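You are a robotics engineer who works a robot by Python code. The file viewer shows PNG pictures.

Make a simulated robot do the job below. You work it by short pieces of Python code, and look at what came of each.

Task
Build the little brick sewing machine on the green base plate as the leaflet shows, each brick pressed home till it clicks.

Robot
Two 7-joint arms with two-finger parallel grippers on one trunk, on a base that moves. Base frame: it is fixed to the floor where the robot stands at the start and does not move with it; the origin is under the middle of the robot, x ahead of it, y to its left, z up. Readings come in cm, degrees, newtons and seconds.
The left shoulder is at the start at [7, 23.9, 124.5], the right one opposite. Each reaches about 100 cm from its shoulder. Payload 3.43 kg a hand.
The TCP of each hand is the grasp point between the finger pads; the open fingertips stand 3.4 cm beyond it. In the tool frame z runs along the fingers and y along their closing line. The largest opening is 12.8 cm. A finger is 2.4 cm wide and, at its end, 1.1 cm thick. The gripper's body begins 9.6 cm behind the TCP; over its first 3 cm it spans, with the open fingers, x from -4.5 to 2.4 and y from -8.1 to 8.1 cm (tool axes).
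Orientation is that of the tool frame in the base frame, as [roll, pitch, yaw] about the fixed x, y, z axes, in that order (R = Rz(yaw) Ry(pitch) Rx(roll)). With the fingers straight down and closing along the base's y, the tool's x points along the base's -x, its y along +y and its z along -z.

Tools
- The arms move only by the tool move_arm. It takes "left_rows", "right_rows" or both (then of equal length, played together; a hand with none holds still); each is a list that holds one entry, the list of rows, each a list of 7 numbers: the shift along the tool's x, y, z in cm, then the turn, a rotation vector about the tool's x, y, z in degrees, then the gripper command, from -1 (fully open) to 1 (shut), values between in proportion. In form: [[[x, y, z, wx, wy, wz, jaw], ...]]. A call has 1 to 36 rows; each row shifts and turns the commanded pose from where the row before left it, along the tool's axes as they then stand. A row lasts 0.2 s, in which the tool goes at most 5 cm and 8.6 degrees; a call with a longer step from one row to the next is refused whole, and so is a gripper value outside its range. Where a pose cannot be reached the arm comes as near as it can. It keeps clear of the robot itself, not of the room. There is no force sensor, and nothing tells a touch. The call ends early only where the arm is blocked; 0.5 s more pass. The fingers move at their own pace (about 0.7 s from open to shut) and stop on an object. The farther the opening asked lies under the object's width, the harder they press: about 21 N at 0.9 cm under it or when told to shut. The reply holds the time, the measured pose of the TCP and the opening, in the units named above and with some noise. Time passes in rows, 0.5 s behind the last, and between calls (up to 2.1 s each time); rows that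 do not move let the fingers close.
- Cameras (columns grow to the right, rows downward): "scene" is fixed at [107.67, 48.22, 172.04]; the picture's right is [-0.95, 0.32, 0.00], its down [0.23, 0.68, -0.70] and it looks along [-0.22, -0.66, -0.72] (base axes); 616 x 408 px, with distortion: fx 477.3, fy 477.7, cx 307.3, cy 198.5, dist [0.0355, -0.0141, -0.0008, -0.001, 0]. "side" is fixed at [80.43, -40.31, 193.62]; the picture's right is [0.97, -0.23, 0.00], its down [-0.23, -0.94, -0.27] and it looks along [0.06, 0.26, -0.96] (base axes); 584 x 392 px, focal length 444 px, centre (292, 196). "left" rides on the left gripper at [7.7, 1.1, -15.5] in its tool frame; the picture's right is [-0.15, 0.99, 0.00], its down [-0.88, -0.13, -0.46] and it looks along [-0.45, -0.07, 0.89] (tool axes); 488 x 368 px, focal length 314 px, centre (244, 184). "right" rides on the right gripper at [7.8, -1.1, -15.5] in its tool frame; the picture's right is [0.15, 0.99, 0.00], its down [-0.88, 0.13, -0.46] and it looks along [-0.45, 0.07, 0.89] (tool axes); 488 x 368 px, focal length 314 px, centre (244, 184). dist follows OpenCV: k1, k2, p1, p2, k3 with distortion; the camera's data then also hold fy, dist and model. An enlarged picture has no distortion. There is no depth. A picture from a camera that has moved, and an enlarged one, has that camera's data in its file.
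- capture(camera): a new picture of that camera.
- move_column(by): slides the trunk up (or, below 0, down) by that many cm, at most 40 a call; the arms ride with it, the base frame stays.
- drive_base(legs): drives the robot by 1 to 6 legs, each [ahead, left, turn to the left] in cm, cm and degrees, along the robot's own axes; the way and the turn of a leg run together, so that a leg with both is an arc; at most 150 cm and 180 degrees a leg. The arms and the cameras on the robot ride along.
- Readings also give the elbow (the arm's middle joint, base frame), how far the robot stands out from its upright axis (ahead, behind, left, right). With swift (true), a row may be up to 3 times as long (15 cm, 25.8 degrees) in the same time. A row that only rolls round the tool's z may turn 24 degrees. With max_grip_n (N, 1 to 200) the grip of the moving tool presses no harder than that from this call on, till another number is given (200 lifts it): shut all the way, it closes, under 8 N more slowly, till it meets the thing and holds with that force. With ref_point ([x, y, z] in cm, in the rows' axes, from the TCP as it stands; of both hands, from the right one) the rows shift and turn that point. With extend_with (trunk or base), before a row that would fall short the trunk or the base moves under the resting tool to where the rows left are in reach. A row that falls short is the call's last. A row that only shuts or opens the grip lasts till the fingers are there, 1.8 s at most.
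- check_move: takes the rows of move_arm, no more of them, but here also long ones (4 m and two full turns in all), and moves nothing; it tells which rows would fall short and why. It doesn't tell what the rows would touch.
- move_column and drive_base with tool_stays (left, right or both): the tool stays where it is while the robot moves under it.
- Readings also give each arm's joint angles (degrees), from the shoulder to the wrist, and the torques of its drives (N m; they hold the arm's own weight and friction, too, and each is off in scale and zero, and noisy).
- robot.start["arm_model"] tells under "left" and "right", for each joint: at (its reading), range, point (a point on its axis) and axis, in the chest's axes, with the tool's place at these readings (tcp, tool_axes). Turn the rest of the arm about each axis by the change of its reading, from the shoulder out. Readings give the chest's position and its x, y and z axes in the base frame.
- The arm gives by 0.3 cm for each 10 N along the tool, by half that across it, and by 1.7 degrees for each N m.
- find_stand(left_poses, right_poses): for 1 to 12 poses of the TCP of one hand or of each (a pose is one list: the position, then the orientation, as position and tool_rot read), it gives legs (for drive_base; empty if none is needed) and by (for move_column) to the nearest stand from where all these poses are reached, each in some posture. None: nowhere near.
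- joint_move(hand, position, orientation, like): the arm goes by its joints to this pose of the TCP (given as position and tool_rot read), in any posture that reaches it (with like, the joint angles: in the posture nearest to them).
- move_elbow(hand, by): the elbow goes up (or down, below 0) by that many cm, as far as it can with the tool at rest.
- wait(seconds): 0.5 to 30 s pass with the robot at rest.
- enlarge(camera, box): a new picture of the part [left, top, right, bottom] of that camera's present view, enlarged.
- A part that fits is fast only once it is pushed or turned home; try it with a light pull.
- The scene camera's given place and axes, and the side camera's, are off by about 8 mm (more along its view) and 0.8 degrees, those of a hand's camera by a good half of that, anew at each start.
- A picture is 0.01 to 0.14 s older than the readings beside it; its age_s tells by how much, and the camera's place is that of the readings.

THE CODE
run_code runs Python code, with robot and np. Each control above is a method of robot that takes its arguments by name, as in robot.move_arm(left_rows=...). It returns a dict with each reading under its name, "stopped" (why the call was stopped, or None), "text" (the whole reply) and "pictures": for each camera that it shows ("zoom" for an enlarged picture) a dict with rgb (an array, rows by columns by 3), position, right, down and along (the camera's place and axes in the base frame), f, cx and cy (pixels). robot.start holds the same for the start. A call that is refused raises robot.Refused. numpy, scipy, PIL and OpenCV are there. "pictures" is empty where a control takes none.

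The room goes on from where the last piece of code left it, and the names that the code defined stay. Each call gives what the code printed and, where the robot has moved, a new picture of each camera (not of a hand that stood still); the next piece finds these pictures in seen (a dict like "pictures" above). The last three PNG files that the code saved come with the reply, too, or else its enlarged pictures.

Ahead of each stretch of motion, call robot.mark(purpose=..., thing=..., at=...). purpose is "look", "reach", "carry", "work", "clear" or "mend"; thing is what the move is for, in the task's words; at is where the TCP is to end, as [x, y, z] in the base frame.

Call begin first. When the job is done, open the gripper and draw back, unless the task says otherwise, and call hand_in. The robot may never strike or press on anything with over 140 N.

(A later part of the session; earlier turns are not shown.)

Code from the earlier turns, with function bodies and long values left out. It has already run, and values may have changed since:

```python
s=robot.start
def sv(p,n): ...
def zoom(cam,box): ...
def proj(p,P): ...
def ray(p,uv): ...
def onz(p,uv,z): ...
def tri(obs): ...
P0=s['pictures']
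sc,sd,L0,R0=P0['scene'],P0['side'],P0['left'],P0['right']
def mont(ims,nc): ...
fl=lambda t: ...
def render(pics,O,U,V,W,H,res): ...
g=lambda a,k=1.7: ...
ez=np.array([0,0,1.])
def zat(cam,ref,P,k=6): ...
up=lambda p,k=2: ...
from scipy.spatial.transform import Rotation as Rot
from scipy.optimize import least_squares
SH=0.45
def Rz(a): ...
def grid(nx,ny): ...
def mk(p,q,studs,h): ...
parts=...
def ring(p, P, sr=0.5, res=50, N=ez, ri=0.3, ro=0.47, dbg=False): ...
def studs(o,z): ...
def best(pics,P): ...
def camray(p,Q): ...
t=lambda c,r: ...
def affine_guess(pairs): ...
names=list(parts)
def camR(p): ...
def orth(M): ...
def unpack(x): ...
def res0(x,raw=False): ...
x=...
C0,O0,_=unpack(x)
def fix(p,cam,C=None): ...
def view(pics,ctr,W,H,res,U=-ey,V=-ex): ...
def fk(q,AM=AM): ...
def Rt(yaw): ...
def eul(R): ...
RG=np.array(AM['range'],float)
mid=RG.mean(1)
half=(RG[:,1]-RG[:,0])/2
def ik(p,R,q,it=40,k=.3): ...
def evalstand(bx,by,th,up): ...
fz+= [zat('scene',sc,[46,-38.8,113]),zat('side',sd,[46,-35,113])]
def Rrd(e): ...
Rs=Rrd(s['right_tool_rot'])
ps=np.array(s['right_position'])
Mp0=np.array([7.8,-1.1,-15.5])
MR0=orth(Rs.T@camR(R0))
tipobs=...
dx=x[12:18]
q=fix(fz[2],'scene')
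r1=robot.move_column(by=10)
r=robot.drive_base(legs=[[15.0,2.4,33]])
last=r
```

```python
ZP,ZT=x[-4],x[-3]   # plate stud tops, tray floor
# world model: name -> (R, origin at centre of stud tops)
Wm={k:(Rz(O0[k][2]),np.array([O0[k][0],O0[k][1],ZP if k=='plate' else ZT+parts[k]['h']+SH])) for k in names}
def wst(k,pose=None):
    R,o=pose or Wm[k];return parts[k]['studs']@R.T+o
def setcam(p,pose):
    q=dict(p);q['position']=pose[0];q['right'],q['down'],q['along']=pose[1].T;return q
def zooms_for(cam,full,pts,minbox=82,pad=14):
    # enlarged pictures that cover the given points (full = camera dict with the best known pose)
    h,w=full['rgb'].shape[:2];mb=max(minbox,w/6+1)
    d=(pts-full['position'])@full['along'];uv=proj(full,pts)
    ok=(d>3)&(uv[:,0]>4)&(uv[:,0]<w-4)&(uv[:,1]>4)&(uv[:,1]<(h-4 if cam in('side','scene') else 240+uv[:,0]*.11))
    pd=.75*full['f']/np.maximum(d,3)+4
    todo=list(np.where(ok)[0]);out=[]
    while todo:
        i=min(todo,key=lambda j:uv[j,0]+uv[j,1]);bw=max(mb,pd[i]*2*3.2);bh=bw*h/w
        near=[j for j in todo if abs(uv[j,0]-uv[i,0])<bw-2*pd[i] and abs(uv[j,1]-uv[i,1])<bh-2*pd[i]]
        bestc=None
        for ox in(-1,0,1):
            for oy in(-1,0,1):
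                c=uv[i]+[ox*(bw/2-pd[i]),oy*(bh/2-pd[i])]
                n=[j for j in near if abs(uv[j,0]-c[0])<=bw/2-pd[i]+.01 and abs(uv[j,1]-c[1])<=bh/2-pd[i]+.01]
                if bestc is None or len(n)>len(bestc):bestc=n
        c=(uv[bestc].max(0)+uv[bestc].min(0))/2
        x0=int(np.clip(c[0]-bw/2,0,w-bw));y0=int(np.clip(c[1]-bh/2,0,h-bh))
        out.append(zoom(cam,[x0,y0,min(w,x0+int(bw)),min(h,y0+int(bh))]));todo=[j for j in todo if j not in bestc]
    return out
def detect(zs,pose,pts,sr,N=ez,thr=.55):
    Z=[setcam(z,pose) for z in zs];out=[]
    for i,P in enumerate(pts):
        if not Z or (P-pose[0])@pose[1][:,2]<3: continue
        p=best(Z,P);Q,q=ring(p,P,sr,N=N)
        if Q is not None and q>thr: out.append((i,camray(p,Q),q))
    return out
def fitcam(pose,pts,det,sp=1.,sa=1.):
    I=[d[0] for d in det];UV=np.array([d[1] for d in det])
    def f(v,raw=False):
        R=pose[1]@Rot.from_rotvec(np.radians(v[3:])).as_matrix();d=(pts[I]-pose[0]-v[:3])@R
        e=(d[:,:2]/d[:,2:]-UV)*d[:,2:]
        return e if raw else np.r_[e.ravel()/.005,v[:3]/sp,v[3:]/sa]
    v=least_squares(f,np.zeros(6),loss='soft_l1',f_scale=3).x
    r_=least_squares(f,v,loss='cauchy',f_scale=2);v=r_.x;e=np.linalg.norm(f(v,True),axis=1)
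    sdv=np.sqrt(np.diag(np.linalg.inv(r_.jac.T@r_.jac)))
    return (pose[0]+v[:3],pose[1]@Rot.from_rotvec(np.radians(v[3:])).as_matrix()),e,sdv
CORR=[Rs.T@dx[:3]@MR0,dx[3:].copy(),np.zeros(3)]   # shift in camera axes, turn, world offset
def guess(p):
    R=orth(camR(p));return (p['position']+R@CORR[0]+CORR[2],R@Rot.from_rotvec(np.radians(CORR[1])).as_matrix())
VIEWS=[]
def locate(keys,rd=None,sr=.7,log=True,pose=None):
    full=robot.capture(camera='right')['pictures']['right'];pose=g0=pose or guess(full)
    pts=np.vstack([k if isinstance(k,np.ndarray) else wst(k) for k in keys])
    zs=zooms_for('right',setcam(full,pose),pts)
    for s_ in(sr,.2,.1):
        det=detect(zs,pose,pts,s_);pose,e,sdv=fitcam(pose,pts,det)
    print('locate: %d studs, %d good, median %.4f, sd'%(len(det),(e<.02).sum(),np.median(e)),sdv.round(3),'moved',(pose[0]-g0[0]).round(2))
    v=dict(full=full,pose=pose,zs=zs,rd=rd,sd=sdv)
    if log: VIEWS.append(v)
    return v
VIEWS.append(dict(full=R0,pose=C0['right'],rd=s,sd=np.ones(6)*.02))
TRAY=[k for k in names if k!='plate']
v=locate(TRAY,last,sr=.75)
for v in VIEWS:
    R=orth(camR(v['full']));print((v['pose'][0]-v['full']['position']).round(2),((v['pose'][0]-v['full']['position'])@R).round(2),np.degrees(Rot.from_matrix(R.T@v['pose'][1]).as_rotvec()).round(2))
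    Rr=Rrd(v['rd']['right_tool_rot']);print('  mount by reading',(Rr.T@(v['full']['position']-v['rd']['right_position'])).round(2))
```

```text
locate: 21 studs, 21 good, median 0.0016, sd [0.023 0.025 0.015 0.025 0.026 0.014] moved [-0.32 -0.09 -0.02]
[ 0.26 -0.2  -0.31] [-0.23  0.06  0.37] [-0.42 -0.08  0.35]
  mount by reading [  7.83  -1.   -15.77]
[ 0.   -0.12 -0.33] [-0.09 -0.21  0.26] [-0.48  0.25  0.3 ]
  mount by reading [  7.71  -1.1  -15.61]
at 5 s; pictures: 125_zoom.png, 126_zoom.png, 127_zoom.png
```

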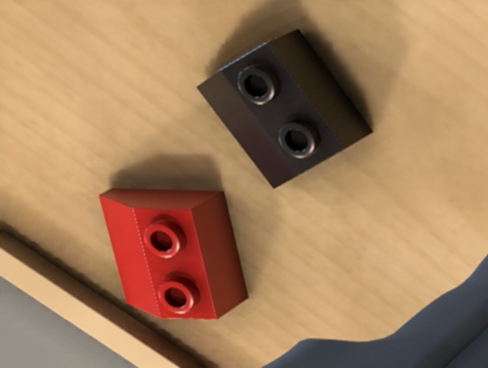

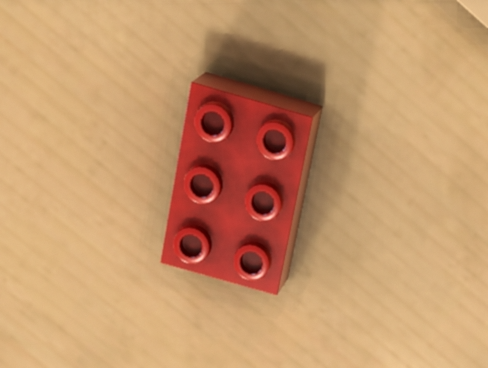

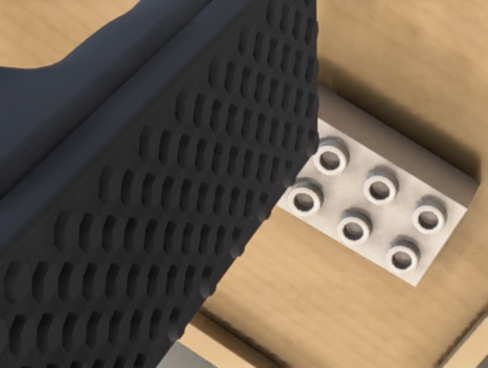

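```python
al=np.array([-7.8,1.1,15.5]);al/=np.linalg.norm(al)
rt_=np.array([al[1],-al[0],0]);rt_/=np.linalg.norm(rt_);MRn=np.array([rt_,np.cross(al,rt_),al]).T
print(MRn.T.round(4))
for v in VIEWS: print((Rrd(v['rd']['right_tool_rot']).T@camR(v['full'])).T.round(4))
MRn=orth(sum(Rrd(v['rd']['right_tool_rot']).T@camR(v['full']) for v in VIEWS))
def fit_mountpos(MR):
    def f(v):
        o=[]
        for uv,sg in tipobs:
            d=MR@np.r_[uv,1];P=v[:3]+d*(3.4-v[2])/d[2];o+=[P[0]-sg[0]*v[3],P[1]-sg[1]*6.39]
        return o
    r_=least_squares(f,[7.8,-1.1,-15.5,1.2]);print('mount',r_.x.round(3),np.round(r_.fun,3));return r_.x[:3]
CORR[1]=np.array([-.45,.08,.33]);CORR[0]=np.array([-.16,-.08,.32])
MR=MRn@Rot.from_rotvec(np.radians(CORR[1])).as_matrix();Mp=fit_mountpos(MR)
def tool_of(pose):
    R=pose[1]@MR.T;return pose[0]-R@Mp,R
for v in VIEWS:
    p,R=tool_of(v['pose']);print(p.round(2),eul(R).round(2),v['rd']['right_position'],v['rd']['right_tool_rot'])
```

```text
[[ 0.1396  0.9902  0.    ]
 [-0.8827  0.1245 -0.4531]
 [-0.4486  0.0633  0.8915]]
[[ 1.456e-01  9.894e-01 -3.000e-04]
 [-8.803e-01  1.295e-01 -4.564e-01]
 [-4.516e-01  6.670e-02  8.897e-01]]
[[ 0.1465  0.9892  0.0022]
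 [-0.8802  0.1312 -0.4561]
 [-0.4515  0.0648  0.8899]]
mount [  7.36   -1.079 -15.367   1.166] [-0.023 -0.008 -0.053  0.008  0.023 -0.005  0.053  0.004]
[ 45.97 -38.96 115.2 ] [ 1.7997e+02 -1.1000e-01  1.7999e+02] [46.18, -38.81, 115.11] [179.9, -0.1, -179.9]
[ 72.85  -1.13 125.13] [ 1.7973e+02 -9.0000e-02 -1.4677e+02] [73.15, -0.84, 125.21] [179.8, -0.1, -146.9]
at 5 s; pictures: none, as the robot has not moved
```

```python
from scipy.spatial.transform import Slerp
T=dict(p=None,R=None,jaw=-1.)   # commanded tool pose in the fitted world frame
T['p'],T['R']=tool_of(VIEWS[-1]['pose'])
def psi(R): return np.degrees(np.arctan2(-R[0,1],R[1,1]))
def jaw_for(g): return float(np.clip(1-g/6.4,-1,1))
def to_rows(poses,p,R):
    rows=[]
    for q,Q,j in poses:
        rows.append([*map(float,R.T@(q-p)),*map(float,np.degrees(Rot.from_matrix(R.T@Q).as_rotvec())),float(j)]);p,R=q,Q
    return rows
def path(way,R1,dpsi=None,jaw=None,turn=(0.08,.85),jt=(.1,.6),vmax=4.3,wmax=7.8,rad=4.,a0=1.2,a1=.8):
    p0,R0_,j0=T['p'],T['R'],T['jaw'];jaw=j0 if jaw is None else jaw
    W=[p0]+[np.array(w,float) for w in way];pts=[W[0]]
    for i in range(1,len(W)-1):
        a,b,c=W[i-1:i+2];la,lc=np.linalg.norm(a-b),np.linalg.norm(c-b);rr=rad[i-1] if np.ndim(rad) else rad
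        A=b+(a-b)/la*min(rr,la*(.5 if i>1 else .8));C=b+(c-b)/lc*min(rr,lc*(.5 if i<len(W)-2 else .8))
        pts+=[(1-u)**2*A+2*u*(1-u)*b+u*u*C for u in np.linspace(0,1,20)]
    pts=np.array(pts+[W[-1]]);sl=np.r_[0,np.cumsum(np.linalg.norm(np.diff(pts,axis=0),axis=1)+1e-9)];L=sl[-1]
    if dpsi is None: dpsi=(psi(R1)-psi(R0_)+180)%360-180
    resid=Rot.from_matrix((Rz(dpsi)@R0_).T@R1).as_rotvec()
    u=np.linspace(0,1,1500);Pp=np.array([np.interp(u*L,sl,pts[:,k]) for k in range(3)]).T
    w=np.clip((u-turn[0])/(turn[1]-turn[0]),0,1);w=.6*w+.4*w*w*(3-2*w)
    sL=u*L;vv=np.minimum(vmax,np.minimum(np.sqrt(2*a0*(sL+.05)),np.sqrt(2*a1*(L-sL+.05))))
    tt=np.r_[0,np.cumsum(np.maximum(np.diff(sL)/vv[1:],np.diff(w)*(abs(dpsi)+np.degrees(np.linalg.norm(resid)))/wmax))]
    n=max(1,int(np.ceil(tt[-1])));out=[]
    for k in range(1,n+1):
        uk=np.interp(k/n*tt[-1],tt,u);wk=np.interp(uk,u,w)
        out.append((np.array([np.interp(uk,u,Pp[:,i]) for i in range(3)]),Rz(dpsi*wk)@R0_@Rot.from_rotvec(resid*wk).as_matrix(),j0+(jaw-j0)*np.clip((uk-jt[0])/(jt[1]-jt[0]),0,1)))
    return out
LOG=[]
def play(poses,check=True,**kw):
    global last
    for i in range(0,len(poses),36):
        ch=poses[i:i+36];rows=to_rows(ch,T['p'],T['R'])
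        if check:
            c=robot.check_move(right_rows=[rows])['text']
            if 'every row is in reach' not in c: print('CHECK',c);raise RuntimeError('not in reach')
        last=robot.move_arm(right_rows=[rows],**kw)
        T['p'],T['R'],T['jaw']=ch[-1];LOG.append((dict(T),{k:v for k,v in last.items() if k!='pictures'}))
        print('t',last['time'],'rows',len(rows),'cmd',T['p'].round(2),round(psi(T['R']),1),'read',last['right_position'],last['right_tool_rot'],'gap',last['right_finger_gap'],'elbow',last['right_elbow'],'q',last['right_joint angles'],'chest',last['chest position'][2])
        if last['stopped']: print('STOPPED',last['stopped'],last['text']);raise RuntimeError('stopped')
    return last
def look(keys,sr=.5,sync=True):
    v=locate(keys,last,sr,pose=(T['p']+T['R']@Mp,T['R']@MR));p,R=tool_of(v['pose']);v['tool']=(p,R);v['cmd']=dict(T)
    print('  seen tool',p.round(3),'psi',round(psi(R),2),'minus cmd',(p-T['p']).round(3),np.degrees(Rot.from_matrix(R@T['R'].T).as_rotvec()).round(2),'minus read',(p-last['right_position']).round(2))
    if sync: T['p'],T['R']=p,R
    return v
def yawof(k): R=Wm[k][0];return np.degrees(np.arctan2(R[1,0],R[0,0]))
c=Wm['wA'][1];ps_=yawof('wA')+180
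tg=np.array([c[0],c[1],101.])
robot.mark(purpose='reach',thing='first white 2x4 brick',at=[c[0],c[1],92.6])
play(path([[c[0]-1,c[1],116],tg],Rt(ps_),jaw=jaw_for(5.2),rad=12))
v=look(TRAY)
```

```text
t 8.7 rows 14 cmd [ 94.53  -4.   101.  ] 95.4 read [94.59, -3.77, 101.21] [179.9, 0.0, -84.9] gap 5.24 elbow [72.29, -22.46, 143.48] q [-65.7, 128.8, 29.7, 80.7, 115.9, -54.1, -49.0] chest 134.52
locate: 14 studs, 14 good, median 0.0025, sd [0.056 0.08  0.042 0.197 0.095 0.024] moved [-0.07  0.12  0.23]
  seen tool [ 94.483  -3.977 101.178] psi 95.18 minus cmd [-0.05   0.021  0.178] [-0.41  0.03 -0.24] minus read [-0.11 -0.21 -0.03]
at 9 s; pictures: scene, right, side, 133_zoom.png, 134_zoom.png, 135_zoom.png
```

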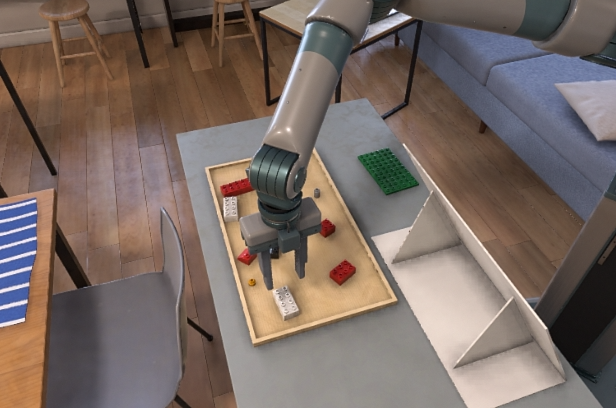

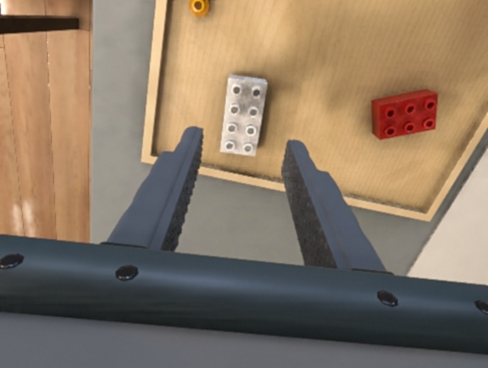

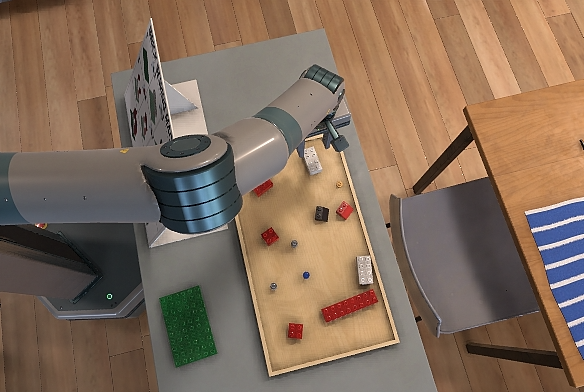

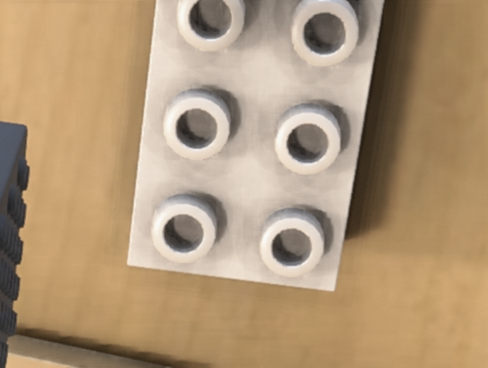

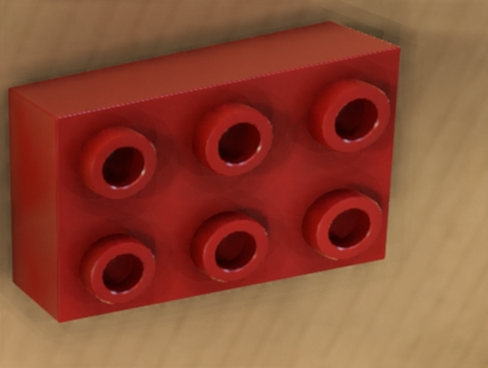

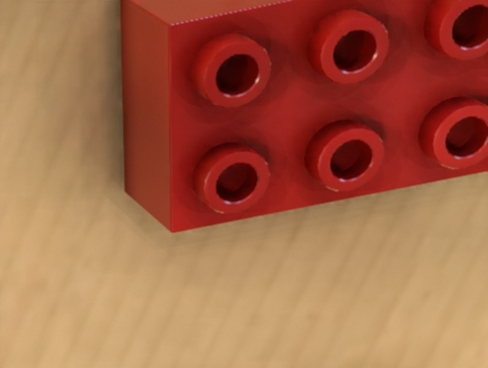

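```python
TIP=3.4
def hold(j,n=1): return [(T['p'].copy(),T['R'].copy(),j)]*n
def descend_close(tg,R1,**kw):
    ps=path([tg],R1,turn=(0,.6),a0=1.5,a1=.7)
    return play(ps+[(ps[-1][0],ps[-1][1],1.)],**kw)
descend_close([c[0],c[1],ZT+.75+TIP],Rt(ps_))
v=look(['wA','yel','r3'],sr=.4,sync=False)
sv(up(zoom('right',[164,90,324,210])),'a.png');sv(up(zat('scene',sc,[94.5,-4,90])),'b.png')
```

```text
CHECK right hand would fall short: row 3, 4, 5, 6 (row 3: joint 1 at its end (1 is at the shoulder); short by 0.6 cm and 0.0 degrees; another posture of the arm reaches the last pose; with extend_with the robot looks for a place from which the rows are in reach)
Traceback (most recent call last):
  File "code19", line 7, in <module>
    descend_close([c[0],c[1],ZT+.75+TIP],Rt(ps_))
    ~~~~~~~~~~~~~^^^^^^^^^^^^^^^^^^^^^^^^^^^^^^^^
  File "code19", line 6, in descend_close
    return play(ps+[(ps[-1][0],ps[-1][1],1.)],**kw)
  File "code18", line 38, in play
    if 'every row is in reach' not in c: print('CHECK',c);raise RuntimeError('not in reach')
                                                          ^^^^^^^^^^^^^^^^^^^^^^^^^^^^^^^^^^
RuntimeError: not in reach
at 9 s; pictures: scene, side
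```

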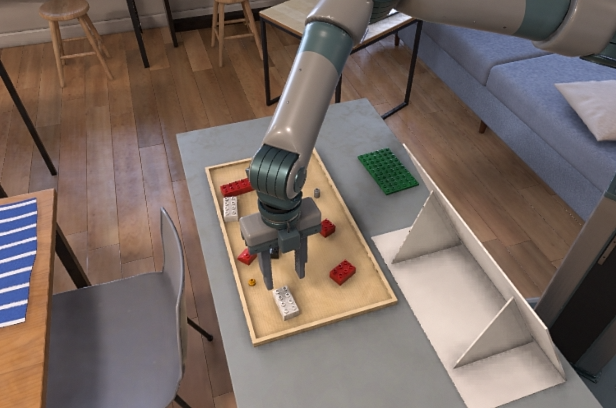

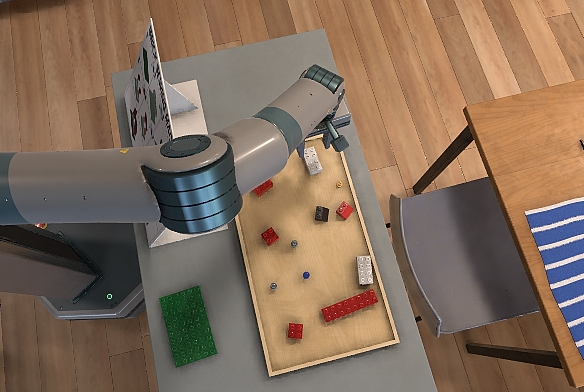

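```python
CH=np.array(last['chest position']);CA=orth(np.array(last['chest axes']).T)
qn=np.array(last['right_joint angles'])
def ik2(p,R,q,k=0.,it=6):
    q=q.copy()
    for _ in range(it):
        pp,RR,pts,axs=fk(q);e=np.r_[p-pp,20*Rot.from_matrix(R@RR.T).as_rotvec()]
        J=np.vstack([np.cross(axs,pp-pts).T,20*axs.T]);free=np.ones(7,bool)
        for _2 in range(2):
            Jf=J*free;dq=Jf.T@np.linalg.solve(Jf@Jf.T+.3*np.eye(6),e)
            if k: dq+=(np.eye(7)-np.linalg.pinv(Jf)@Jf)@(np.radians(-((q-mid)/half)**3*k)*free)
            n=q+np.degrees(dq);bad=(n<RG[:,0])|(n>RG[:,1])
            if not bad.any():break
            free&=~bad
        q=np.clip(n,RG[:,0],RG[:,1])
    pp,RR,pts,_=fk(q);return q,np.linalg.norm(np.r_[p-pp,20*Rot.from_matrix(R@RR.T).as_rotvec()]),pts
def sim(q,seq,ch,k=0.,show=True):
    p,R,_,_=fk(q);p=ch+CA@p;y=psi(CA@R)
    for n,p1,y1 in seq:
        p1=np.array(p1,float);m=int(max(np.linalg.norm(p1-p)/3,abs(y1-y)/6))+1;em=0
        for u in np.arange(1,m+1)/m:
            q,e,pts=ik2(CA.T@(p+(p1-p)*u-ch),CA.T@Rt(y+(y1-y)*u),q,k,3);em=max(em,e)
        p,y=p1,y1
        if show and n: print('  ',n,round(em,1),q.round(0),'elbow',(ch+CA@pts[3]).round(0))
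    return q
qs=np.array([-19.3,128.9,19.7,121.5,120.5,-68.6,39.0])
for k in(0,.3,1,3): sim(qs,[('',[90,-3.5,115],80),('k%s'%k,[94.6,-3.8,101.2],95)],CH,k)
print('real',qn)
# self-motion ranges
def manifold(p,y,ch):
    sols=[];rng=np.random.default_rng(0)
    for _ in range(60):
        q,e,pts=ik2(CA.T@(np.array(p)-ch),CA.T@Rt(y),rng.uniform(RG[:,0],RG[:,1])*.7+mid*.3,0,25)
        if e<.05: sols.append(np.r_[q,ch+CA@pts[3]])
    return np.array(sols)
S_=manifold([94.5,-4,92.6],95,CH);S_=S_[np.argsort(S_[:,9])]
np.set_printoptions(suppress=True,linewidth=150);print(S_.round(0))
```

```text
k0 0.0 [-64. 132.  24.  80. 122. -51. -52.] elbow [ 73. -20. 145.]
   k0.3 0.0 [-64. 132.  24.  80. 122. -51. -52.] elbow [ 73. -20. 145.]
   k1 0.0 [-64. 132.  24.  80. 122. -51. -52.] elbow [ 73. -20. 145.]
   k3 0.0 [-65. 132.  25.  80. 121. -51. -52.] elbow [ 73. -21. 145.]
real [-65.7 128.8  29.7  80.7 115.9 -54.1 -49. ]
[[  36.   42.  -16.   75. -136.  104.  120.   66.  -21.  110.]
 [  43.   51.  -37.   75.   60.  -94.  -52.   68.  -25.  115.]
 [  44.   52.  -40.   75.   62.  -93.  -52.   68.  -25.  116.]
 [  45.   52.  -41.   75. -118.   92.  129.   68.  -25.  116.]
 [  45.   52.  -42.   75. -117.   92.  129.   68.  -25.  117.]
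 [  50.   55.  -53.   75. -112.   87.  131.   69.  -26.  119.]
 [  53.   56.  -59.   75. -109.   85.  132.   69.  -26.  120.]
 [  68.   59.  -84.   75.   82.  -75.  -46.   71.  -26.  125.]
 [  79.   59. -103.   75.   90.  -67.  -45.   72.  -26.  129.]
 [  86.   58. -114.   75.   95.  -63.  -45.   73.  -25.  131.]
 [  95.   54. -131.   75.  -75.   55.  133.   73.  -23.  135.]
 [ 100.   51. -142.   75.  -68.   50.  131.   74.  -21.  137.]
 [ 100.   51. -142.   75.  112.  -50.  -49.   74.  -21.  137.]
 [ 102.   50. -146.   75.  -65.   48.  130.   74.  -20.  138.]
 [ 102.   49. -146.   75.  -65.   48.  130.   74.  -20.  138.]
 [  98.    6.  138.   75.   63.   47.   51.   71.    8.  138.]
 [  99.    8.  141.   75.   59.   45.   53.   72.    7.  139.]
 [ 101.   10.  146.   75.   52.   41.   57.   72.    5.  140.]]
at 9 s; pictures: none, as the robot has not moved
```

```python
def job():
    S=[]
    def pp(n,p,y,t,y2):
        S.extend([('',[p[0],p[1],98],y),(n,p,y),('',[p[0],p[1],98],y),('',[78,-32,t[2]+5],(y+y2)/2),('',[t[0],t[1],t[2]+4],y2),(' >'+n,t,y2),('',[t[0],t[1],t[2]+5],y2),('',[78,-32,t[2]+5],y2)])
    pp('wA',[94.5,-4,92.6],95,[58.5,-32.3,92.4],94)
    pp('wB',[99.6,-33.2,92.7],80,[59,-38.6,92.4],94)
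    pp('g1',[85.2,-23.3,92.6],94,[57.5,-29.9,94.3],94)
    pp('g2',[78,-31.8,92.6],139,[59.2,-31.4,94.3],139)
    pp('r3',[81,-7.4,92.6],25,[59,-39.4,94.3],94)
    pp('r2a',[80,-20,92.6],111,[58.3,-30.6,96.2],94)
    pp('r2b',[80.7,-42.5,92.6],71,[59,-40.2,96.2],94)
    pp('r8',[94,-40,92.6],7,[58.7,-35.4,98.1],94)
    pp('blue',[86,-31,92.6],94,[58.2,-39.5,100],94)
    pp('rs',[99,-18.3,92.6],-50,[58.3,-30.6,100],94)
    pp('bs',[93.5,-17.8,92.6],158,[54.2,-39,92.4],4)
    pp('yel',[99.7,-11.4,92],94,[58.2,-39.5,101.5],94)
    return S
for dz in(-8.5,-16,-24):
    print('trunk',dz);ch=CH+[0,0,dz];q=qn.copy()
    for u in np.linspace(0,1,10): q,e,_=ik2(CA.T@(np.array([94.6,-3.8,101.2])-(CH+[0,0,dz*u])),CA.T@Rt(95),q)
    sim(q,job(),ch,1.)
```

```text
trunk -8.5
   wA 0.0 [-66. 130.  29.  80. 117. -53. -50.] elbow [ 73. -22. 135.]
    >wA 0.0 [ 25. 122. -81. 136.  73. -34. -35.] elbow [ 47. -46. 145.]
   wB 0.0 [ 43.  67. -24.  52.  64. -95. -73.] elbow [ 66. -34. 115.]
    >wB 0.0 [ 21. 125. -85. 128.  87. -24. -55.] elbow [ 46. -45. 147.]
   g1 0.0 [  4.  85. -13.  98.  83. -82. -51.] elbow [ 59. -44. 122.]
    >g1 0.0 [ 19. 125. -76. 141.  71. -33. -29.] elbow [ 47. -44. 147.]
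   g2 0.0 [  16.  107.  -52.  106.   98.  -52. -102.] elbow [ 54. -45. 136.]
    >g2 0.0 [ 25. 124. -78. 137.  78. -36. -83.] elbow [ 46. -46. 146.]
   r3 0.0 [  28.   65.  -25.  110.   71. -102.   38.] elbow [ 63. -36. 110.]
    >r3 0.0 [ 33. 128. -89. 127.  91. -34. -61.] elbow [ 42. -47. 146.]
   r2a 0.0 [ 18.  91. -35. 110.  85. -74. -57.] elbow [ 58. -44. 126.]
    >r2a 0.0 [ 29. 126. -78. 139.  80. -40. -39.] elbow [ 44. -46. 146.]
   r2b 0.0 [ 24. 107. -63.  90. 109. -53. -57.] elbow [ 53. -46. 135.]
    >r2b 0.0 [ 37. 130. -89. 127.  95. -38. -66.] elbow [ 39. -47. 146.]
   r8 0.0 [ 25.  81. -27.  61.  84. -84.   2.] elbow [ 60. -42. 120.]
    >r8 0.0 [ 40. 130. -83. 134.  90. -44. -55.] elbow [ 38. -48. 146.]
   blue 0.0 [ 24.  94. -45.  91.  94. -70. -62.] elbow [ 57. -45. 128.]
    >blue 0.0 [ 45. 135. -86. 130.  97. -48. -67.] elbow [ 34. -48. 146.]
   rs 0.0 [ 46.  61. -31.  66.  64. -99.  76.] elbow [ 68. -30. 113.]
    >rs 0.0 [ 46. 129. -78. 140.  88. -54. -46.] elbow [ 38. -49. 143.]
   bs 0.0 [  43.   70.  -40.   82.   75.  -92. -120.] elbow [ 65. -36. 116.]
    >bs 0.0 [ 32. 128. -96. 132.  78. -28.  39.] elbow [ 41. -47. 146.]
   yel 0.0 [ 54.  56. -41.  65.  65. -97. -62.] elbow [ 70. -27. 113.]
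    >yel 0.0 [ 51. 136. -85. 130.  97. -55. -68.] elbow [ 32. -49. 144.]
trunk -16
   wA 0.0 [-57. 129.  28.  82. 118. -61. -50.] elbow [ 71. -23. 131.]
    >wA 0.0 [ 66. 128. -87. 138.  88. -69. -50.] elbow [ 34. -52. 128.]
   wB 0.0 [ 63.  74. -52.  54.  77. -95. -69.] elbow [ 66. -36. 114.]
    >wB 0.0 [ 59. 133. -88. 130.  93. -61. -64.] elbow [ 32. -51. 132.]
   g1 0.0 [ 45.  90. -49. 100.  89. -86. -51.] elbow [ 59. -44. 118.]
    >g1 0.0 [ 52. 130. -78. 142.  90. -61. -46.] elbow [ 35. -50. 134.]
   g2 0.0 [  44.  108.  -61.  108.   97.  -71. -103.] elbow [ 50. -48. 127.]
    >g2 0.0 [ 52. 129. -77. 138.  92. -60. -95.] elbow [ 36. -50. 134.]
   r3 0.0 [  44.   72.  -37.  112.   81. -103.   42.] elbow [ 65. -36. 109.]
    >r3 0.0 [ 56. 135. -85. 129.  97. -60. -67.] elbow [ 31. -50. 134.]
   r2a 0.0 [ 37.  93. -43. 112.  90. -83. -58.] elbow [ 57. -45. 120.]
    >r2a 0.0 [ 50. 131. -74. 140.  95. -61. -49.] elbow [ 35. -49. 136.]
   r2b 0.0 [ 39. 110. -64.  92. 106. -67. -56.] elbow [ 50. -48. 129.]
    >r2b 0.0 [ 55. 136. -82. 128. 100. -61. -70.] elbow [ 30. -49. 135.]
   r8 0.0 [ 30.  84. -24.  64.  82. -93.   2.] elbow [ 60. -42. 115.]
    >r8 0.0 [ 56. 135. -76. 134. 100. -66. -61.] elbow [ 31. -49. 135.]
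   blue 0.0 [ 33.  97. -44.  93.  95. -79. -63.] elbow [ 56. -45. 122.]
    >blue 0.0 [ 58. 139. -77. 129. 103. -69. -70.] elbow [ 28. -49. 135.]
   rs 0.0 [  53.   61.  -29.   68.   63. -107.   77.] elbow [ 69. -30. 108.]
    >rs 0.0 [ 61. 131. -70. 140. 100. -75. -51.] elbow [ 32. -51. 132.]
   bs 0.0 [  50.   72.  -39.   84.   77. -101. -119.] elbow [ 66. -36. 111.]
    >bs 0.0 [ 46. 139. -91. 135.  93. -46.  24.] elbow [ 31. -47. 139.]
   yel 0.0 [  60.   58.  -40.   68.   66. -105.  -61.] elbow [ 71. -27. 108.]
    >yel 0.0 [ 65. 138. -75. 129. 103. -77. -70.] elbow [ 27. -50. 132.]
trunk -24
   wA 0.0 [-49. 129.  28.  81. 120. -69. -51.] elbow [ 70. -24. 127.]
    >wA 1.0 [ -66.   54.   92.  138.   97. -115.  -48.] elbow [ 35. -52. 101.]
   wB 0.0 [-64. 106.  60.  54.  98. -91. -69.] elbow [ 66. -36. 115.]
    >wB 2.2 [ -66.   48.   94.  130.   91. -114.  -64.] elbow [ 31. -51. 100.]
   g1 0.0 [-61.  90.  70. 100.  92. -98. -51.] elbow [ 59. -44. 111.]
    >g1 1.5 [ -66.   56.   95.  141.  102. -115.  -42.] elbow [ 36. -52. 102.]
   g2 0.0 [ -59.   76.   76.  108.   88. -108. -102.] elbow [ 50. -49. 106.]
    >g2 1.5 [ -66.   56.   95.  137.   99. -115.  -91.] elbow [ 36. -52. 102.]
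   r3 0.0 [-51. 106.  53. 112.  99. -86.  42.] elbow [ 65. -37. 118.]
    >r3 2.8 [ -66.   48.   97.  129.   93. -115.  -65.] elbow [ 31. -51. 100.]
   r2a 0.0 [ -61.   88.   71.  112.   93. -100.  -58.] elbow [ 58. -45. 110.]
    >r2a 3.0 [ -66.   55.   98.  139.  102. -114.  -45.] elbow [ 36. -52. 102.]
   r2b 0.0 [ -64.   74.   83.   91.   83. -108.  -53.] elbow [ 49. -49. 106.]
    >r2b 3.9 [ -66.   47.  100.  128.   94. -115.  -67.] elbow [ 30. -51. 100.]
   r8 0.0 [-58.  94.  64.  63.  89. -96.   3.] elbow [ 60. -42. 112.]
    >r8 4.6 [ -66.   50.  102.  133.  100. -114.  -56.] elbow [ 32. -52. 101.]
   blue 0.0 [ -64.   86.   75.   93.   89. -101.  -62.] elbow [ 56. -46. 110.]
    >blue 6.2 [ -66.   46.  106.  129.   98. -113.  -66.] elbow [ 29. -51. 100.]
   rs 0.0 [-62. 113.  55.  68. 103. -86.  80.] elbow [ 68. -32. 118.]
    >rs 4.2 [ -66.   57.  105.  138.  108. -115.  -43.] elbow [ 37. -52. 103.]
   bs 0.0 [ -63.  105.   64.   83.   96.  -91. -118.] elbow [ 66. -37. 115.]
    >bs 2.6 [ -66.   40.   98.  135.   93. -115.   24.] elbow [ 26. -50.  99.]
   yel 0.0 [-65. 119.  56.  67. 106. -83. -59.] elbow [ 70. -28. 119.]
    >yel 0.0 [ 69. 138. -62. 125. 111. -92. -70.] elbow [ 26. -51. 123.]
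at 9 s; pictures: none, as the robot has not moved
```

```python
dz=ZT+.75+TIP-T['p'][2]
last=robot.move_column(by=float(dz));T['p']=T['p']+[0,0,dz]
print(last['right_position'],last['chest position'],last['left_position'],last['stopped'])
v=look(['wA','yel','r3'],sr=.4,sync=False)
play(hold(1.))
a=zoom('right',[164,90,324,210]);b=zat('scene',sc,[94.5,-4,90])
sv(mont([a,b],2),'a.png')
```

```text
[94.73, -3.73, 94.46] [13.35, 6.46, 125.97] [56.81, 35.03, 118.01] None
Traceback (most recent call last):
  File "code18", line 45, in look
    v=locate(keys,last,sr,pose=(T['p']+T['R']@Mp,T['R']@MR));p,R=tool_of(v['pose']);v['tool']=(p,R);v['cmd']=dict(T)
  File "code16", line 55, in locate
    det=detect(zs,pose,pts,s_);pose,e,sdv=fitcam(pose,pts,det)
                                          ~~~~~~^^^^^^^^^^^^^^
  File "code16", line 42, in fitcam
    v=least_squares(f,np.zeros(6),loss='soft_l1',f_scale=3).x
      ~~~~~~~~~~~~~^^^^^^^^^^^^^^^^^^^^^^^^^^^^^^^^^^^^^^^^
  File "code16", line 40, in f
    e=(d[:,:2]/d[:,2:]-UV)*d[:,2:]
       ~~~~~~~~~~~~~~~^~~
ValueError: operands could not be broadcast together with shapes (0,2) (0,)
at 10 s; pictures: scene, right, left, side, 142_zoom.png, 143_zoom.png, 144_zoom.png
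```

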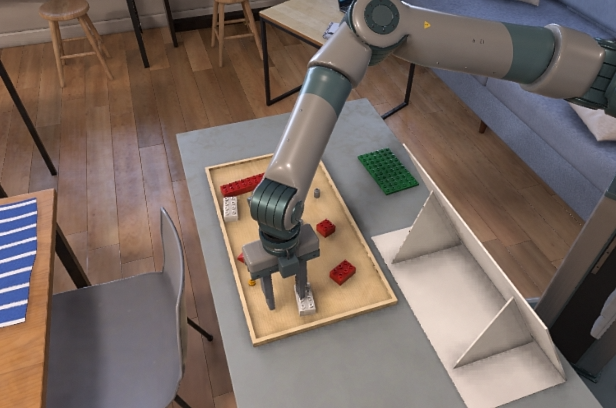

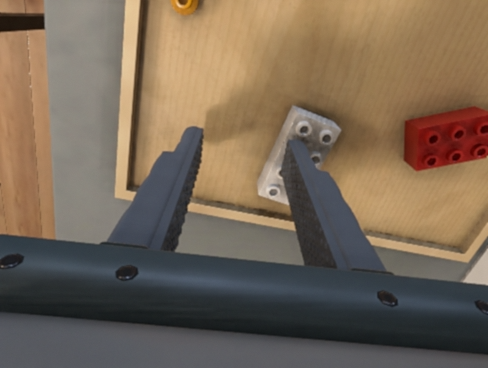

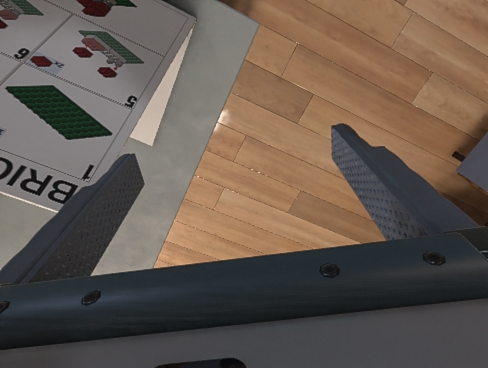

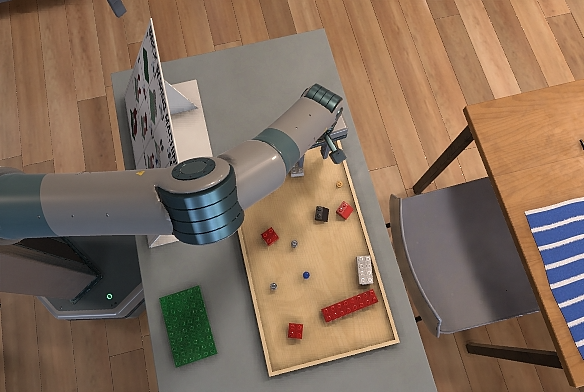

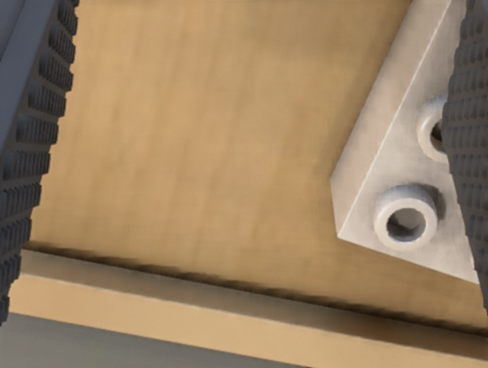

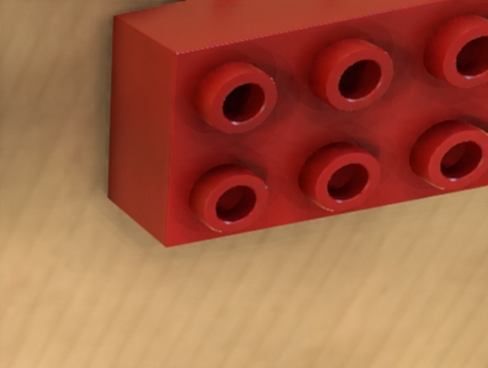

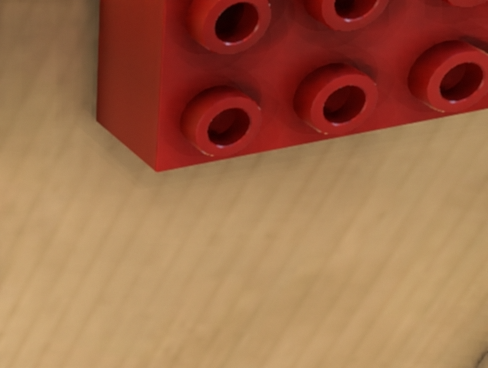

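```python
print(last['text']);print(LOG[-1][1]['text'])
a=zoom('right',[200,80,380,215]);b=zat('scene',sc,[92,-3,90]);c_=zat('side',sd,[92,-3,90])
sv(up(a),'a.png');sv(up(b),'b.png');sv(up(c_),'c.png')
```

```text
time: 10.3
left_position: [56.81, 35.03, 118.01]
left_tool_rot: [-180.0, 0.0, -146.8]
left_finger_gap: 12.81
left_joint angles: [107.8, 17.0, -88.0, 102.8, -71.9, 93.2, -93.3]
left_joint torques: [26.1, 2.39, 8.89, -3.19, 0.21, -0.11, -0.1]
left_elbow: [34.34, 60.0, 138.82]
right_position: [94.73, -3.73, 94.46]
right_tool_rot: [178.9, 0.2, -84.8]
right_finger_gap: 5.19
right_joint angles: [-64.9, 129.4, 30.1, 78.7, 118.6, -57.0, -51.5]
right_joint torques: [4.1, 7.89, 0.89, 3.64, 0.73, 1.93, 0.07]
right_elbow: [72.64, -21.96, 135.39]
trunk travel left (down, up): [-73.9, 20.1]
robot x, y, heading: [13.27, 6.26, 33.2]
stands out: [69.7, 29.9, 39.2, 64.2]
chest position: [13.35, 6.46, 125.97]
chest axes: [[0.8374, 0.5467, -0.0009], [-0.5467, 0.8374, -0.0002], [0.0006, 0.0006, 1.0]]
time: 8.7
left_position: [57.03, 34.92, 126.55]
left_tool_rot: [179.9, -0.1, -146.7]
left_finger_gap: 12.81
left_joint angles: [107.8, 17.2, -87.8, 103.4, -71.9, 93.2, -92.9]
left_joint torques: [25.69, 1.79, 8.5, -3.15, 0.24, -0.12, 0.1]
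left_elbow: [34.22, 60.43, 147.39]
right_position: [94.59, -3.77, 101.21]
right_tool_rot: [179.9, 0.0, -84.9]
right_finger_gap: 5.24
right_joint angles: [-65.7, 128.8, 29.7, 80.7, 115.9, -54.1, -49.0]
right_joint torques: [24.21, 7.61, 6.83, -2.55, -0.03, -0.14, 0.03]
right_elbow: [72.29, -22.46, 143.48]
right joints allow a turn about the tool's z of: [240.0, -120.0]
trunk travel left (down, up): [-82.5, 11.5]
robot x, y, heading: [13.27, 6.27, 33.3]
stands out: [69.3, 29.9, 39.2, 64.8]
chest position: [13.94, 6.5, 134.52]
chest axes: [[0.837, 0.5471, -0.0043], [-0.5471, 0.837, 0.0016], [0.0044, 0.001, 1.0]]
at 10 s; pictures: a.png, b.png, c.png
```

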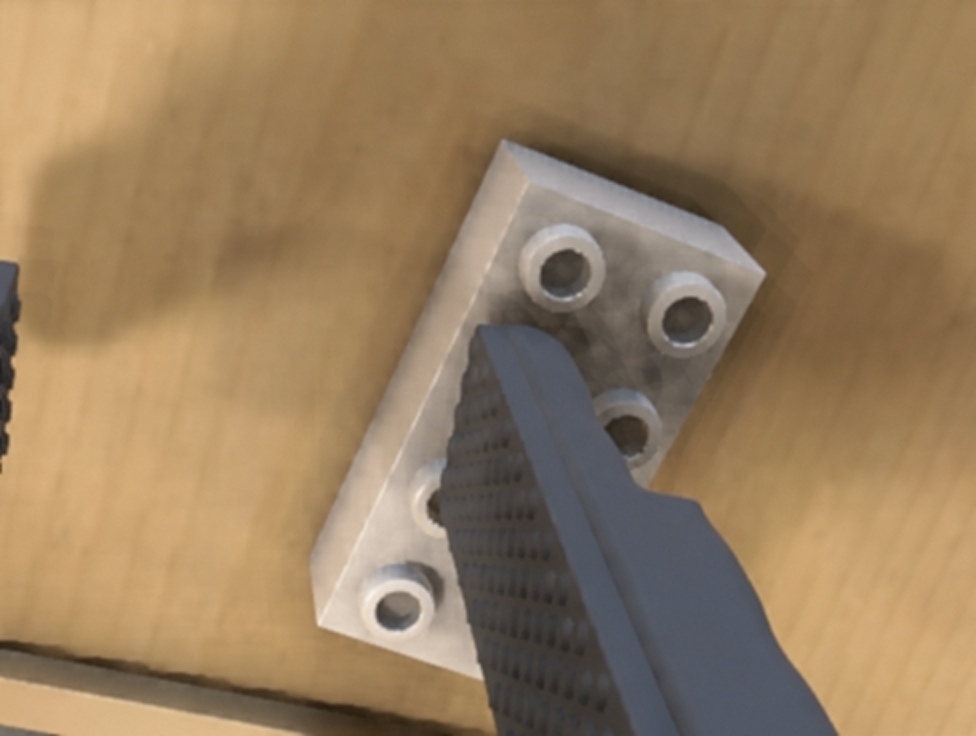

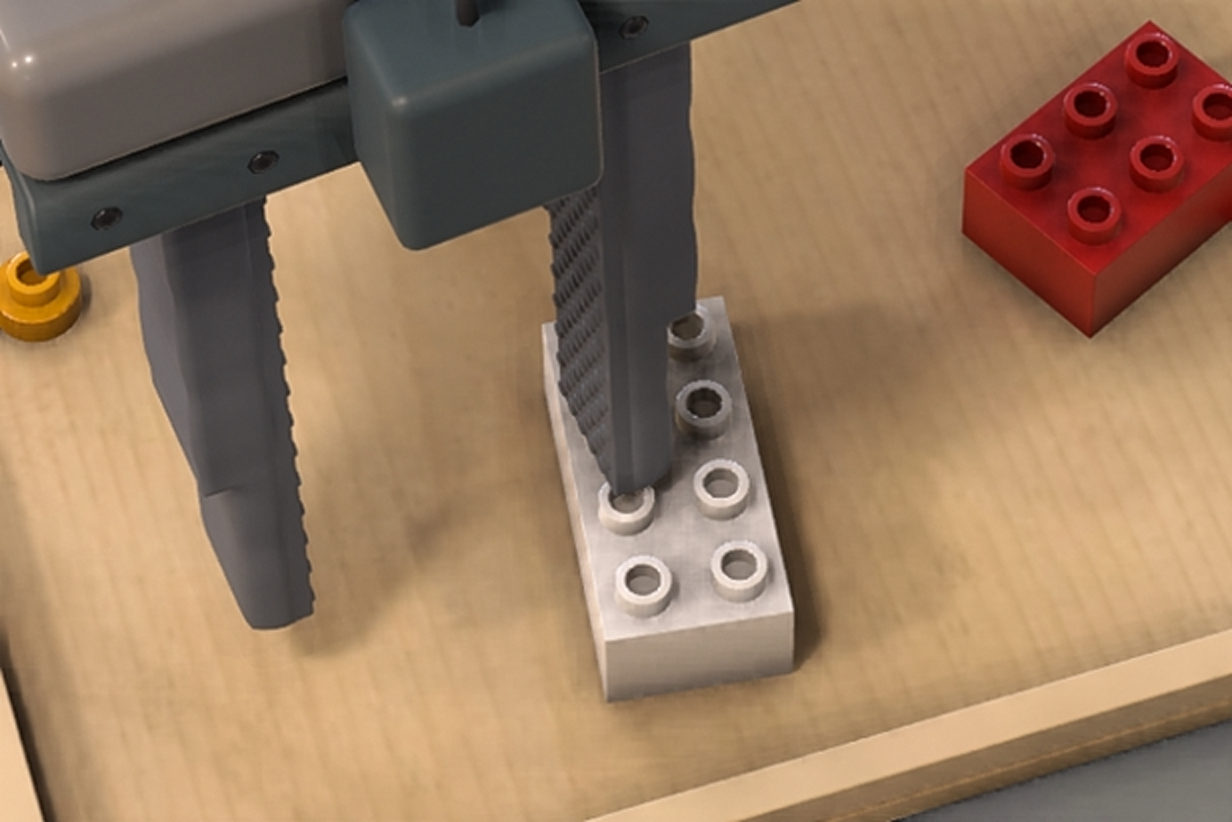

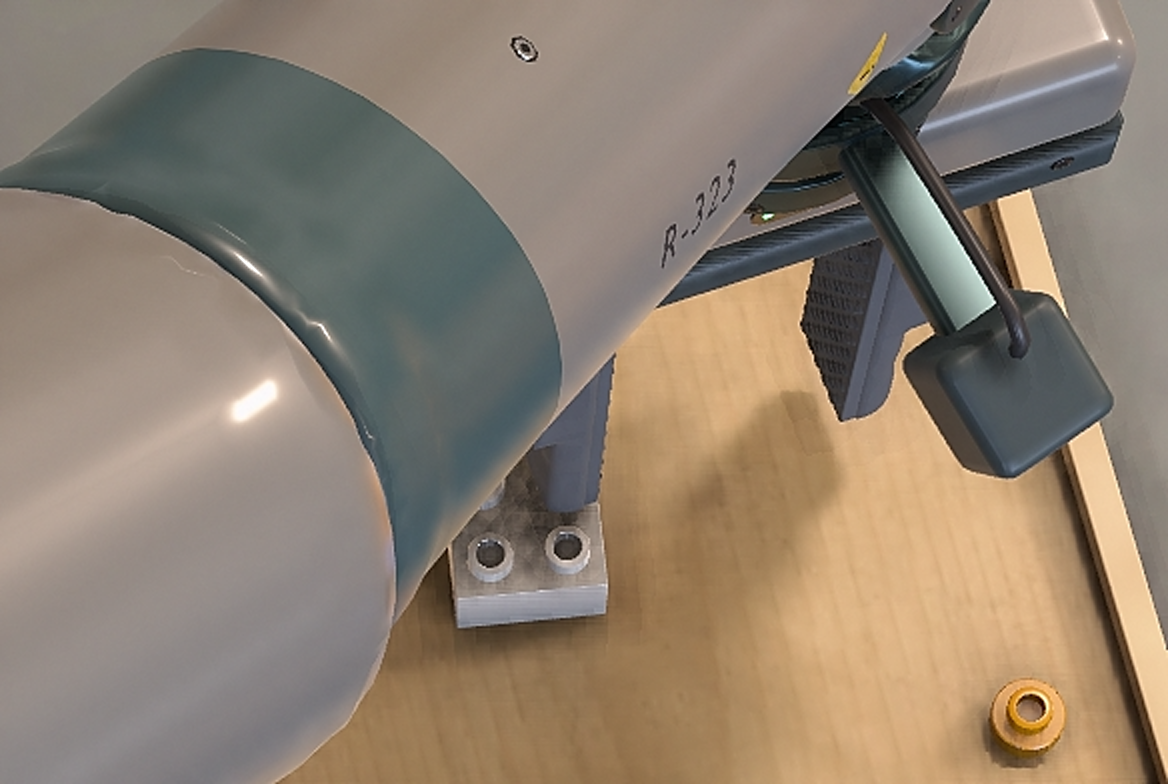

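```python
def fitobj(k,pose,views,dof='planar',srs=(.6,.2,.1),sp=1.,sa=5.,pts=None,quiet=False):
    # views: list of (zooms, camera pose); pose=(R,o)
    S=parts[k]['studs'] if pts is None else pts;pose0=pose
    for sr in srs:
        D=[(cp,detect(zs,cp,S@pose[0].T+pose[1],sr,N=pose[0][:,2])) for zs,cp in views]
        def mkp(v):
            if dof=='planar': return Rz(v[2])@pose0[0],pose0[1]+[v[0],v[1],0]
            if dof=='z': return Rz(v[3])@pose0[0],pose0[1]+v[:3]
            return Rot.from_rotvec(np.radians(v[3:])).as_matrix()@pose0[0],pose0[1]+v[:3]
        w={'planar':[sp,sp,sa],'z':[sp,sp,sp,sa],'full':[sp]*3+[sa]*3}[dof]
        def f(v,raw=False):
            R,o=mkp(v);Wp=S@R.T+o;e=[np.zeros((0,2))]
            for cp,det in D:
                if det:
                    d=(Wp[[i for i,_,_ in det]]-cp[0])@cp[1];e.append((d[:,:2]/d[:,2:]-np.array([u for _,u,_ in det]))*d[:,2:])
            e=np.vstack(e);return e if raw else np.r_[e.ravel()/.005,v/np.array(w)]
        v=least_squares(f,np.zeros(len(w)),loss='soft_l1',f_scale=3).x
        r_=least_squares(f,v,loss='cauchy',f_scale=3);v=r_.x;pose=mkp(v)
    e=np.linalg.norm(f(v,True),axis=1);sdv=np.sqrt(np.diag(np.linalg.inv(r_.jac.T@r_.jac)))
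    if not quiet: print('  fit',k,[len(d) for _,d in D],'res',e.round(3) if len(e)<9 else np.percentile(e,[50,90,100]).round(3),'change',v.round(3),'sd',sdv.round(3))
    return pose
def fixedviews(pts,which=('scene','side')):
    return [(zooms_for(c,fix(P0[c],c),np.atleast_2d(pts)),C0[c]) for c in which]
bq=fix(b,'scene');zt=Wm['wA'][1][2]
p1=onz(bq,(644/2,580/2),zt);p2=onz(bq,(686/2,325/2),zt);print(p1,p2,np.linalg.norm(p1-p2))
d=p2-p1;yw=np.degrees(np.arctan2(d[1],d[0]))+np.degrees(np.arctan2(1.6,4.8))
g_=(Rz(yw),(p1+p2)/2)
Wm['wA']=fitobj('wA',g_,fixedviews(wst('wA',g_)),'full');print(Wm['wA'][1],yawof('wA'))
for k in['plate','r3','yel','wB','r8','bs']: fitobj(k,Wm[k],fixedviews(wst(k)))
sv(mont([a],1),'a.png')
```

```text
[91.73139539 -1.35708211 90.80309083] [89.49637685 -5.91062836 90.80309083] 5.072483748868463
  fit wA [5, 2] res [0.003 0.004 0.004 0.002 0.005 0.002 0.005] change [ 0.003 -0.011 -0.024 -0.545 -0.268 -0.259] sd [0.002 0.004 0.005 0.229 0.291 0.059]
[90.61705396 -3.64535409 90.77890283] -97.96861181645235
  fit plate [60, 60] res [0.006 0.012 0.016] change [-0.006 -0.003 -0.004] sd [0.001 0.001 0.006]
  fit r3 [6, 0] res [0.001 0.003 0.003 0.002 0.002 0.001] change [0.009 0.003 0.078] sd [0.002 0.002 0.084]
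  fit yel [1, 0] res [0.] change [-0.014 -0.009  0.   ] sd [0.005 0.006 5.   ]
  fit wB [8, 8] res [0.004 0.006 0.007] change [0.    0.002 0.016] sd [0.001 0.001 0.04 ]
  fit r8 [13, 16] res [0.004 0.006 0.007] change [ 0.001 -0.002  0.019] sd [0.001 0.001 0.017]
  fit bs [0, 0] res [] change [0. 0. 0.] sd [1. 1. 5.]
at 10 s; pictures: a.png
```

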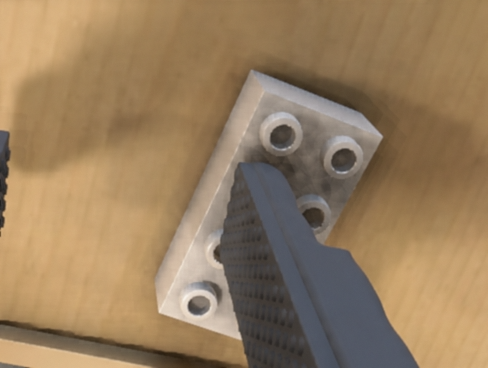

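```python
c=Wm['wA'][1];ps_=yawof('wA')+180
robot.mark(purpose='mend',thing='first white 2x4 brick',at=[c[0],c[1],96.4])
p0=T['p'].copy()
play(path([p0+[0,0,4.2],[c[0],c[1],96.6]],Rt(ps_),turn=(.45,.95),rad=1.5))
print(last['right_joint torques'])
T['p']=np.array(last['right_position'])+[-.15,-.2,0]
v=look(['wA','yel','r3'],sr=.6)
Wm['wA']=fitobj('wA',Wm['wA'],fixedviews(wst('wA'))+[(v['zs'],v['pose'])],'full')
sv(a,'a.png')
```

```text
t 12.0 rows 6 cmd [90.62 -3.65 96.6 ] 82.0 read [90.75, -3.47, 96.5] [-179.9, 0.3, -97.6] gap 5.2 elbow [70.57, -24.3, 139.04] q [-55.4, 127.7, 24.0, 91.5, 113.8, -54.1, -29.8] chest 125.87
[21.41, 12.09, 7.54, -2.55, 0.1, -0.1, -0.05]
locate: 15 studs, 15 good, median 0.0027, sd [0.018 0.034 0.007 0.087 0.044 0.017] moved [-0.    0.09  0.13]
  seen tool [90.564 -3.725 96.564] psi 82.44 minus cmd [-0.036 -0.055  0.064] [-0.53 -0.07  0.41] minus read [-0.19 -0.25  0.06]
  fit wA [8, 8, 8] res [0.009 0.018 0.019] change [ 0.007  0.009  0.006  0.251  0.318 -0.017] sd [0.001 0.002 0.003 0.102 0.21  0.036]
at 12 s; pictures: scene, right, side, a.png
```

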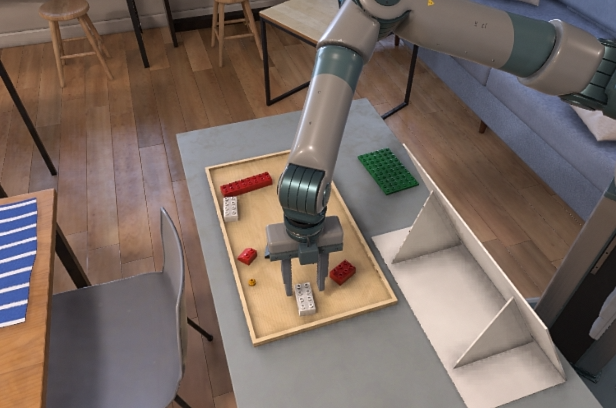

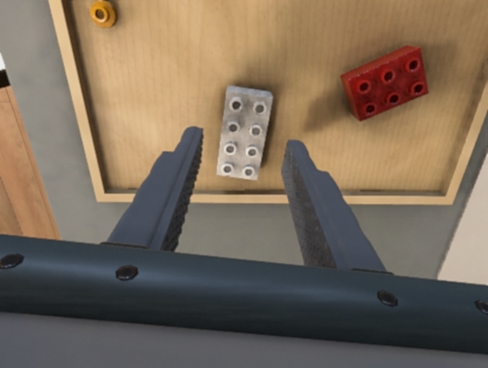

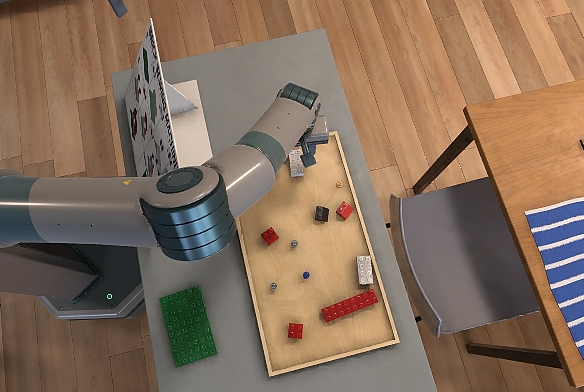

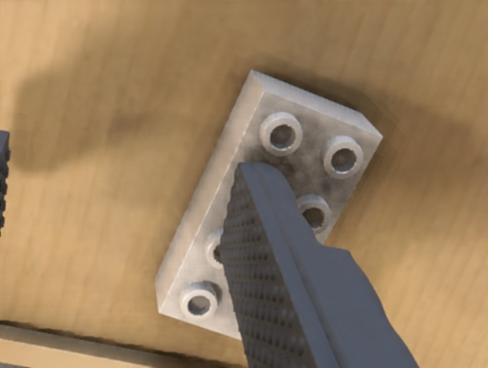

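```python
c=Wm['wA'][1];ps_=yawof('wA')+180
robot.mark(purpose='reach',thing='first white 2x4 brick',at=[c[0],c[1],92.6])
descend_close([c[0],c[1],ZT+.75+TIP],Rt(ps_))
print(last['right_joint torques'])
v=look(['wA','yel','r3'],sr=.4,sync=False)
w2=fitobj('wA',Wm['wA'],fixedviews(wst('wA')),'full')
a=zoom('right',[164,80,324,200]);b=zat('scene',sc,[90.5,-4,90])
sv(mont([a,b],2),'a.png')
```

```text
t 14.0 rows 5 cmd [90.62 -3.64 92.58] 82.0 read [90.94, -3.33, 92.66] [180.0, 0.7, -98.0] gap 3.1 elbow [71.51, -23.1, 136.79] q [-60.8, 128.2, 24.8, 89.8, 113.3, -50.1, -29.7] chest 125.87
[21.89, 9.33, 6.66, -2.51, -0.04, -0.07, -0.09]
locate: 14 studs, 10 good, median 0.0139, sd [0.062 0.06  0.039 0.207 0.184 0.055] moved [ 0.09 -0.01 -0.14]
  seen tool [90.649 -3.54  92.499] psi 82.24 minus cmd [ 0.025  0.097 -0.084] [0.41 0.13 0.22] minus read [-0.29 -0.21 -0.16]
  fit wA [8, 5] res [0.005 0.009 0.01 ] change [ 0.116 -0.012  0.023 -0.064 -0.045  0.012] sd [0.002 0.002 0.004 0.105 0.22  0.048]
at 14 s; pictures: scene, right, side, a.png
```

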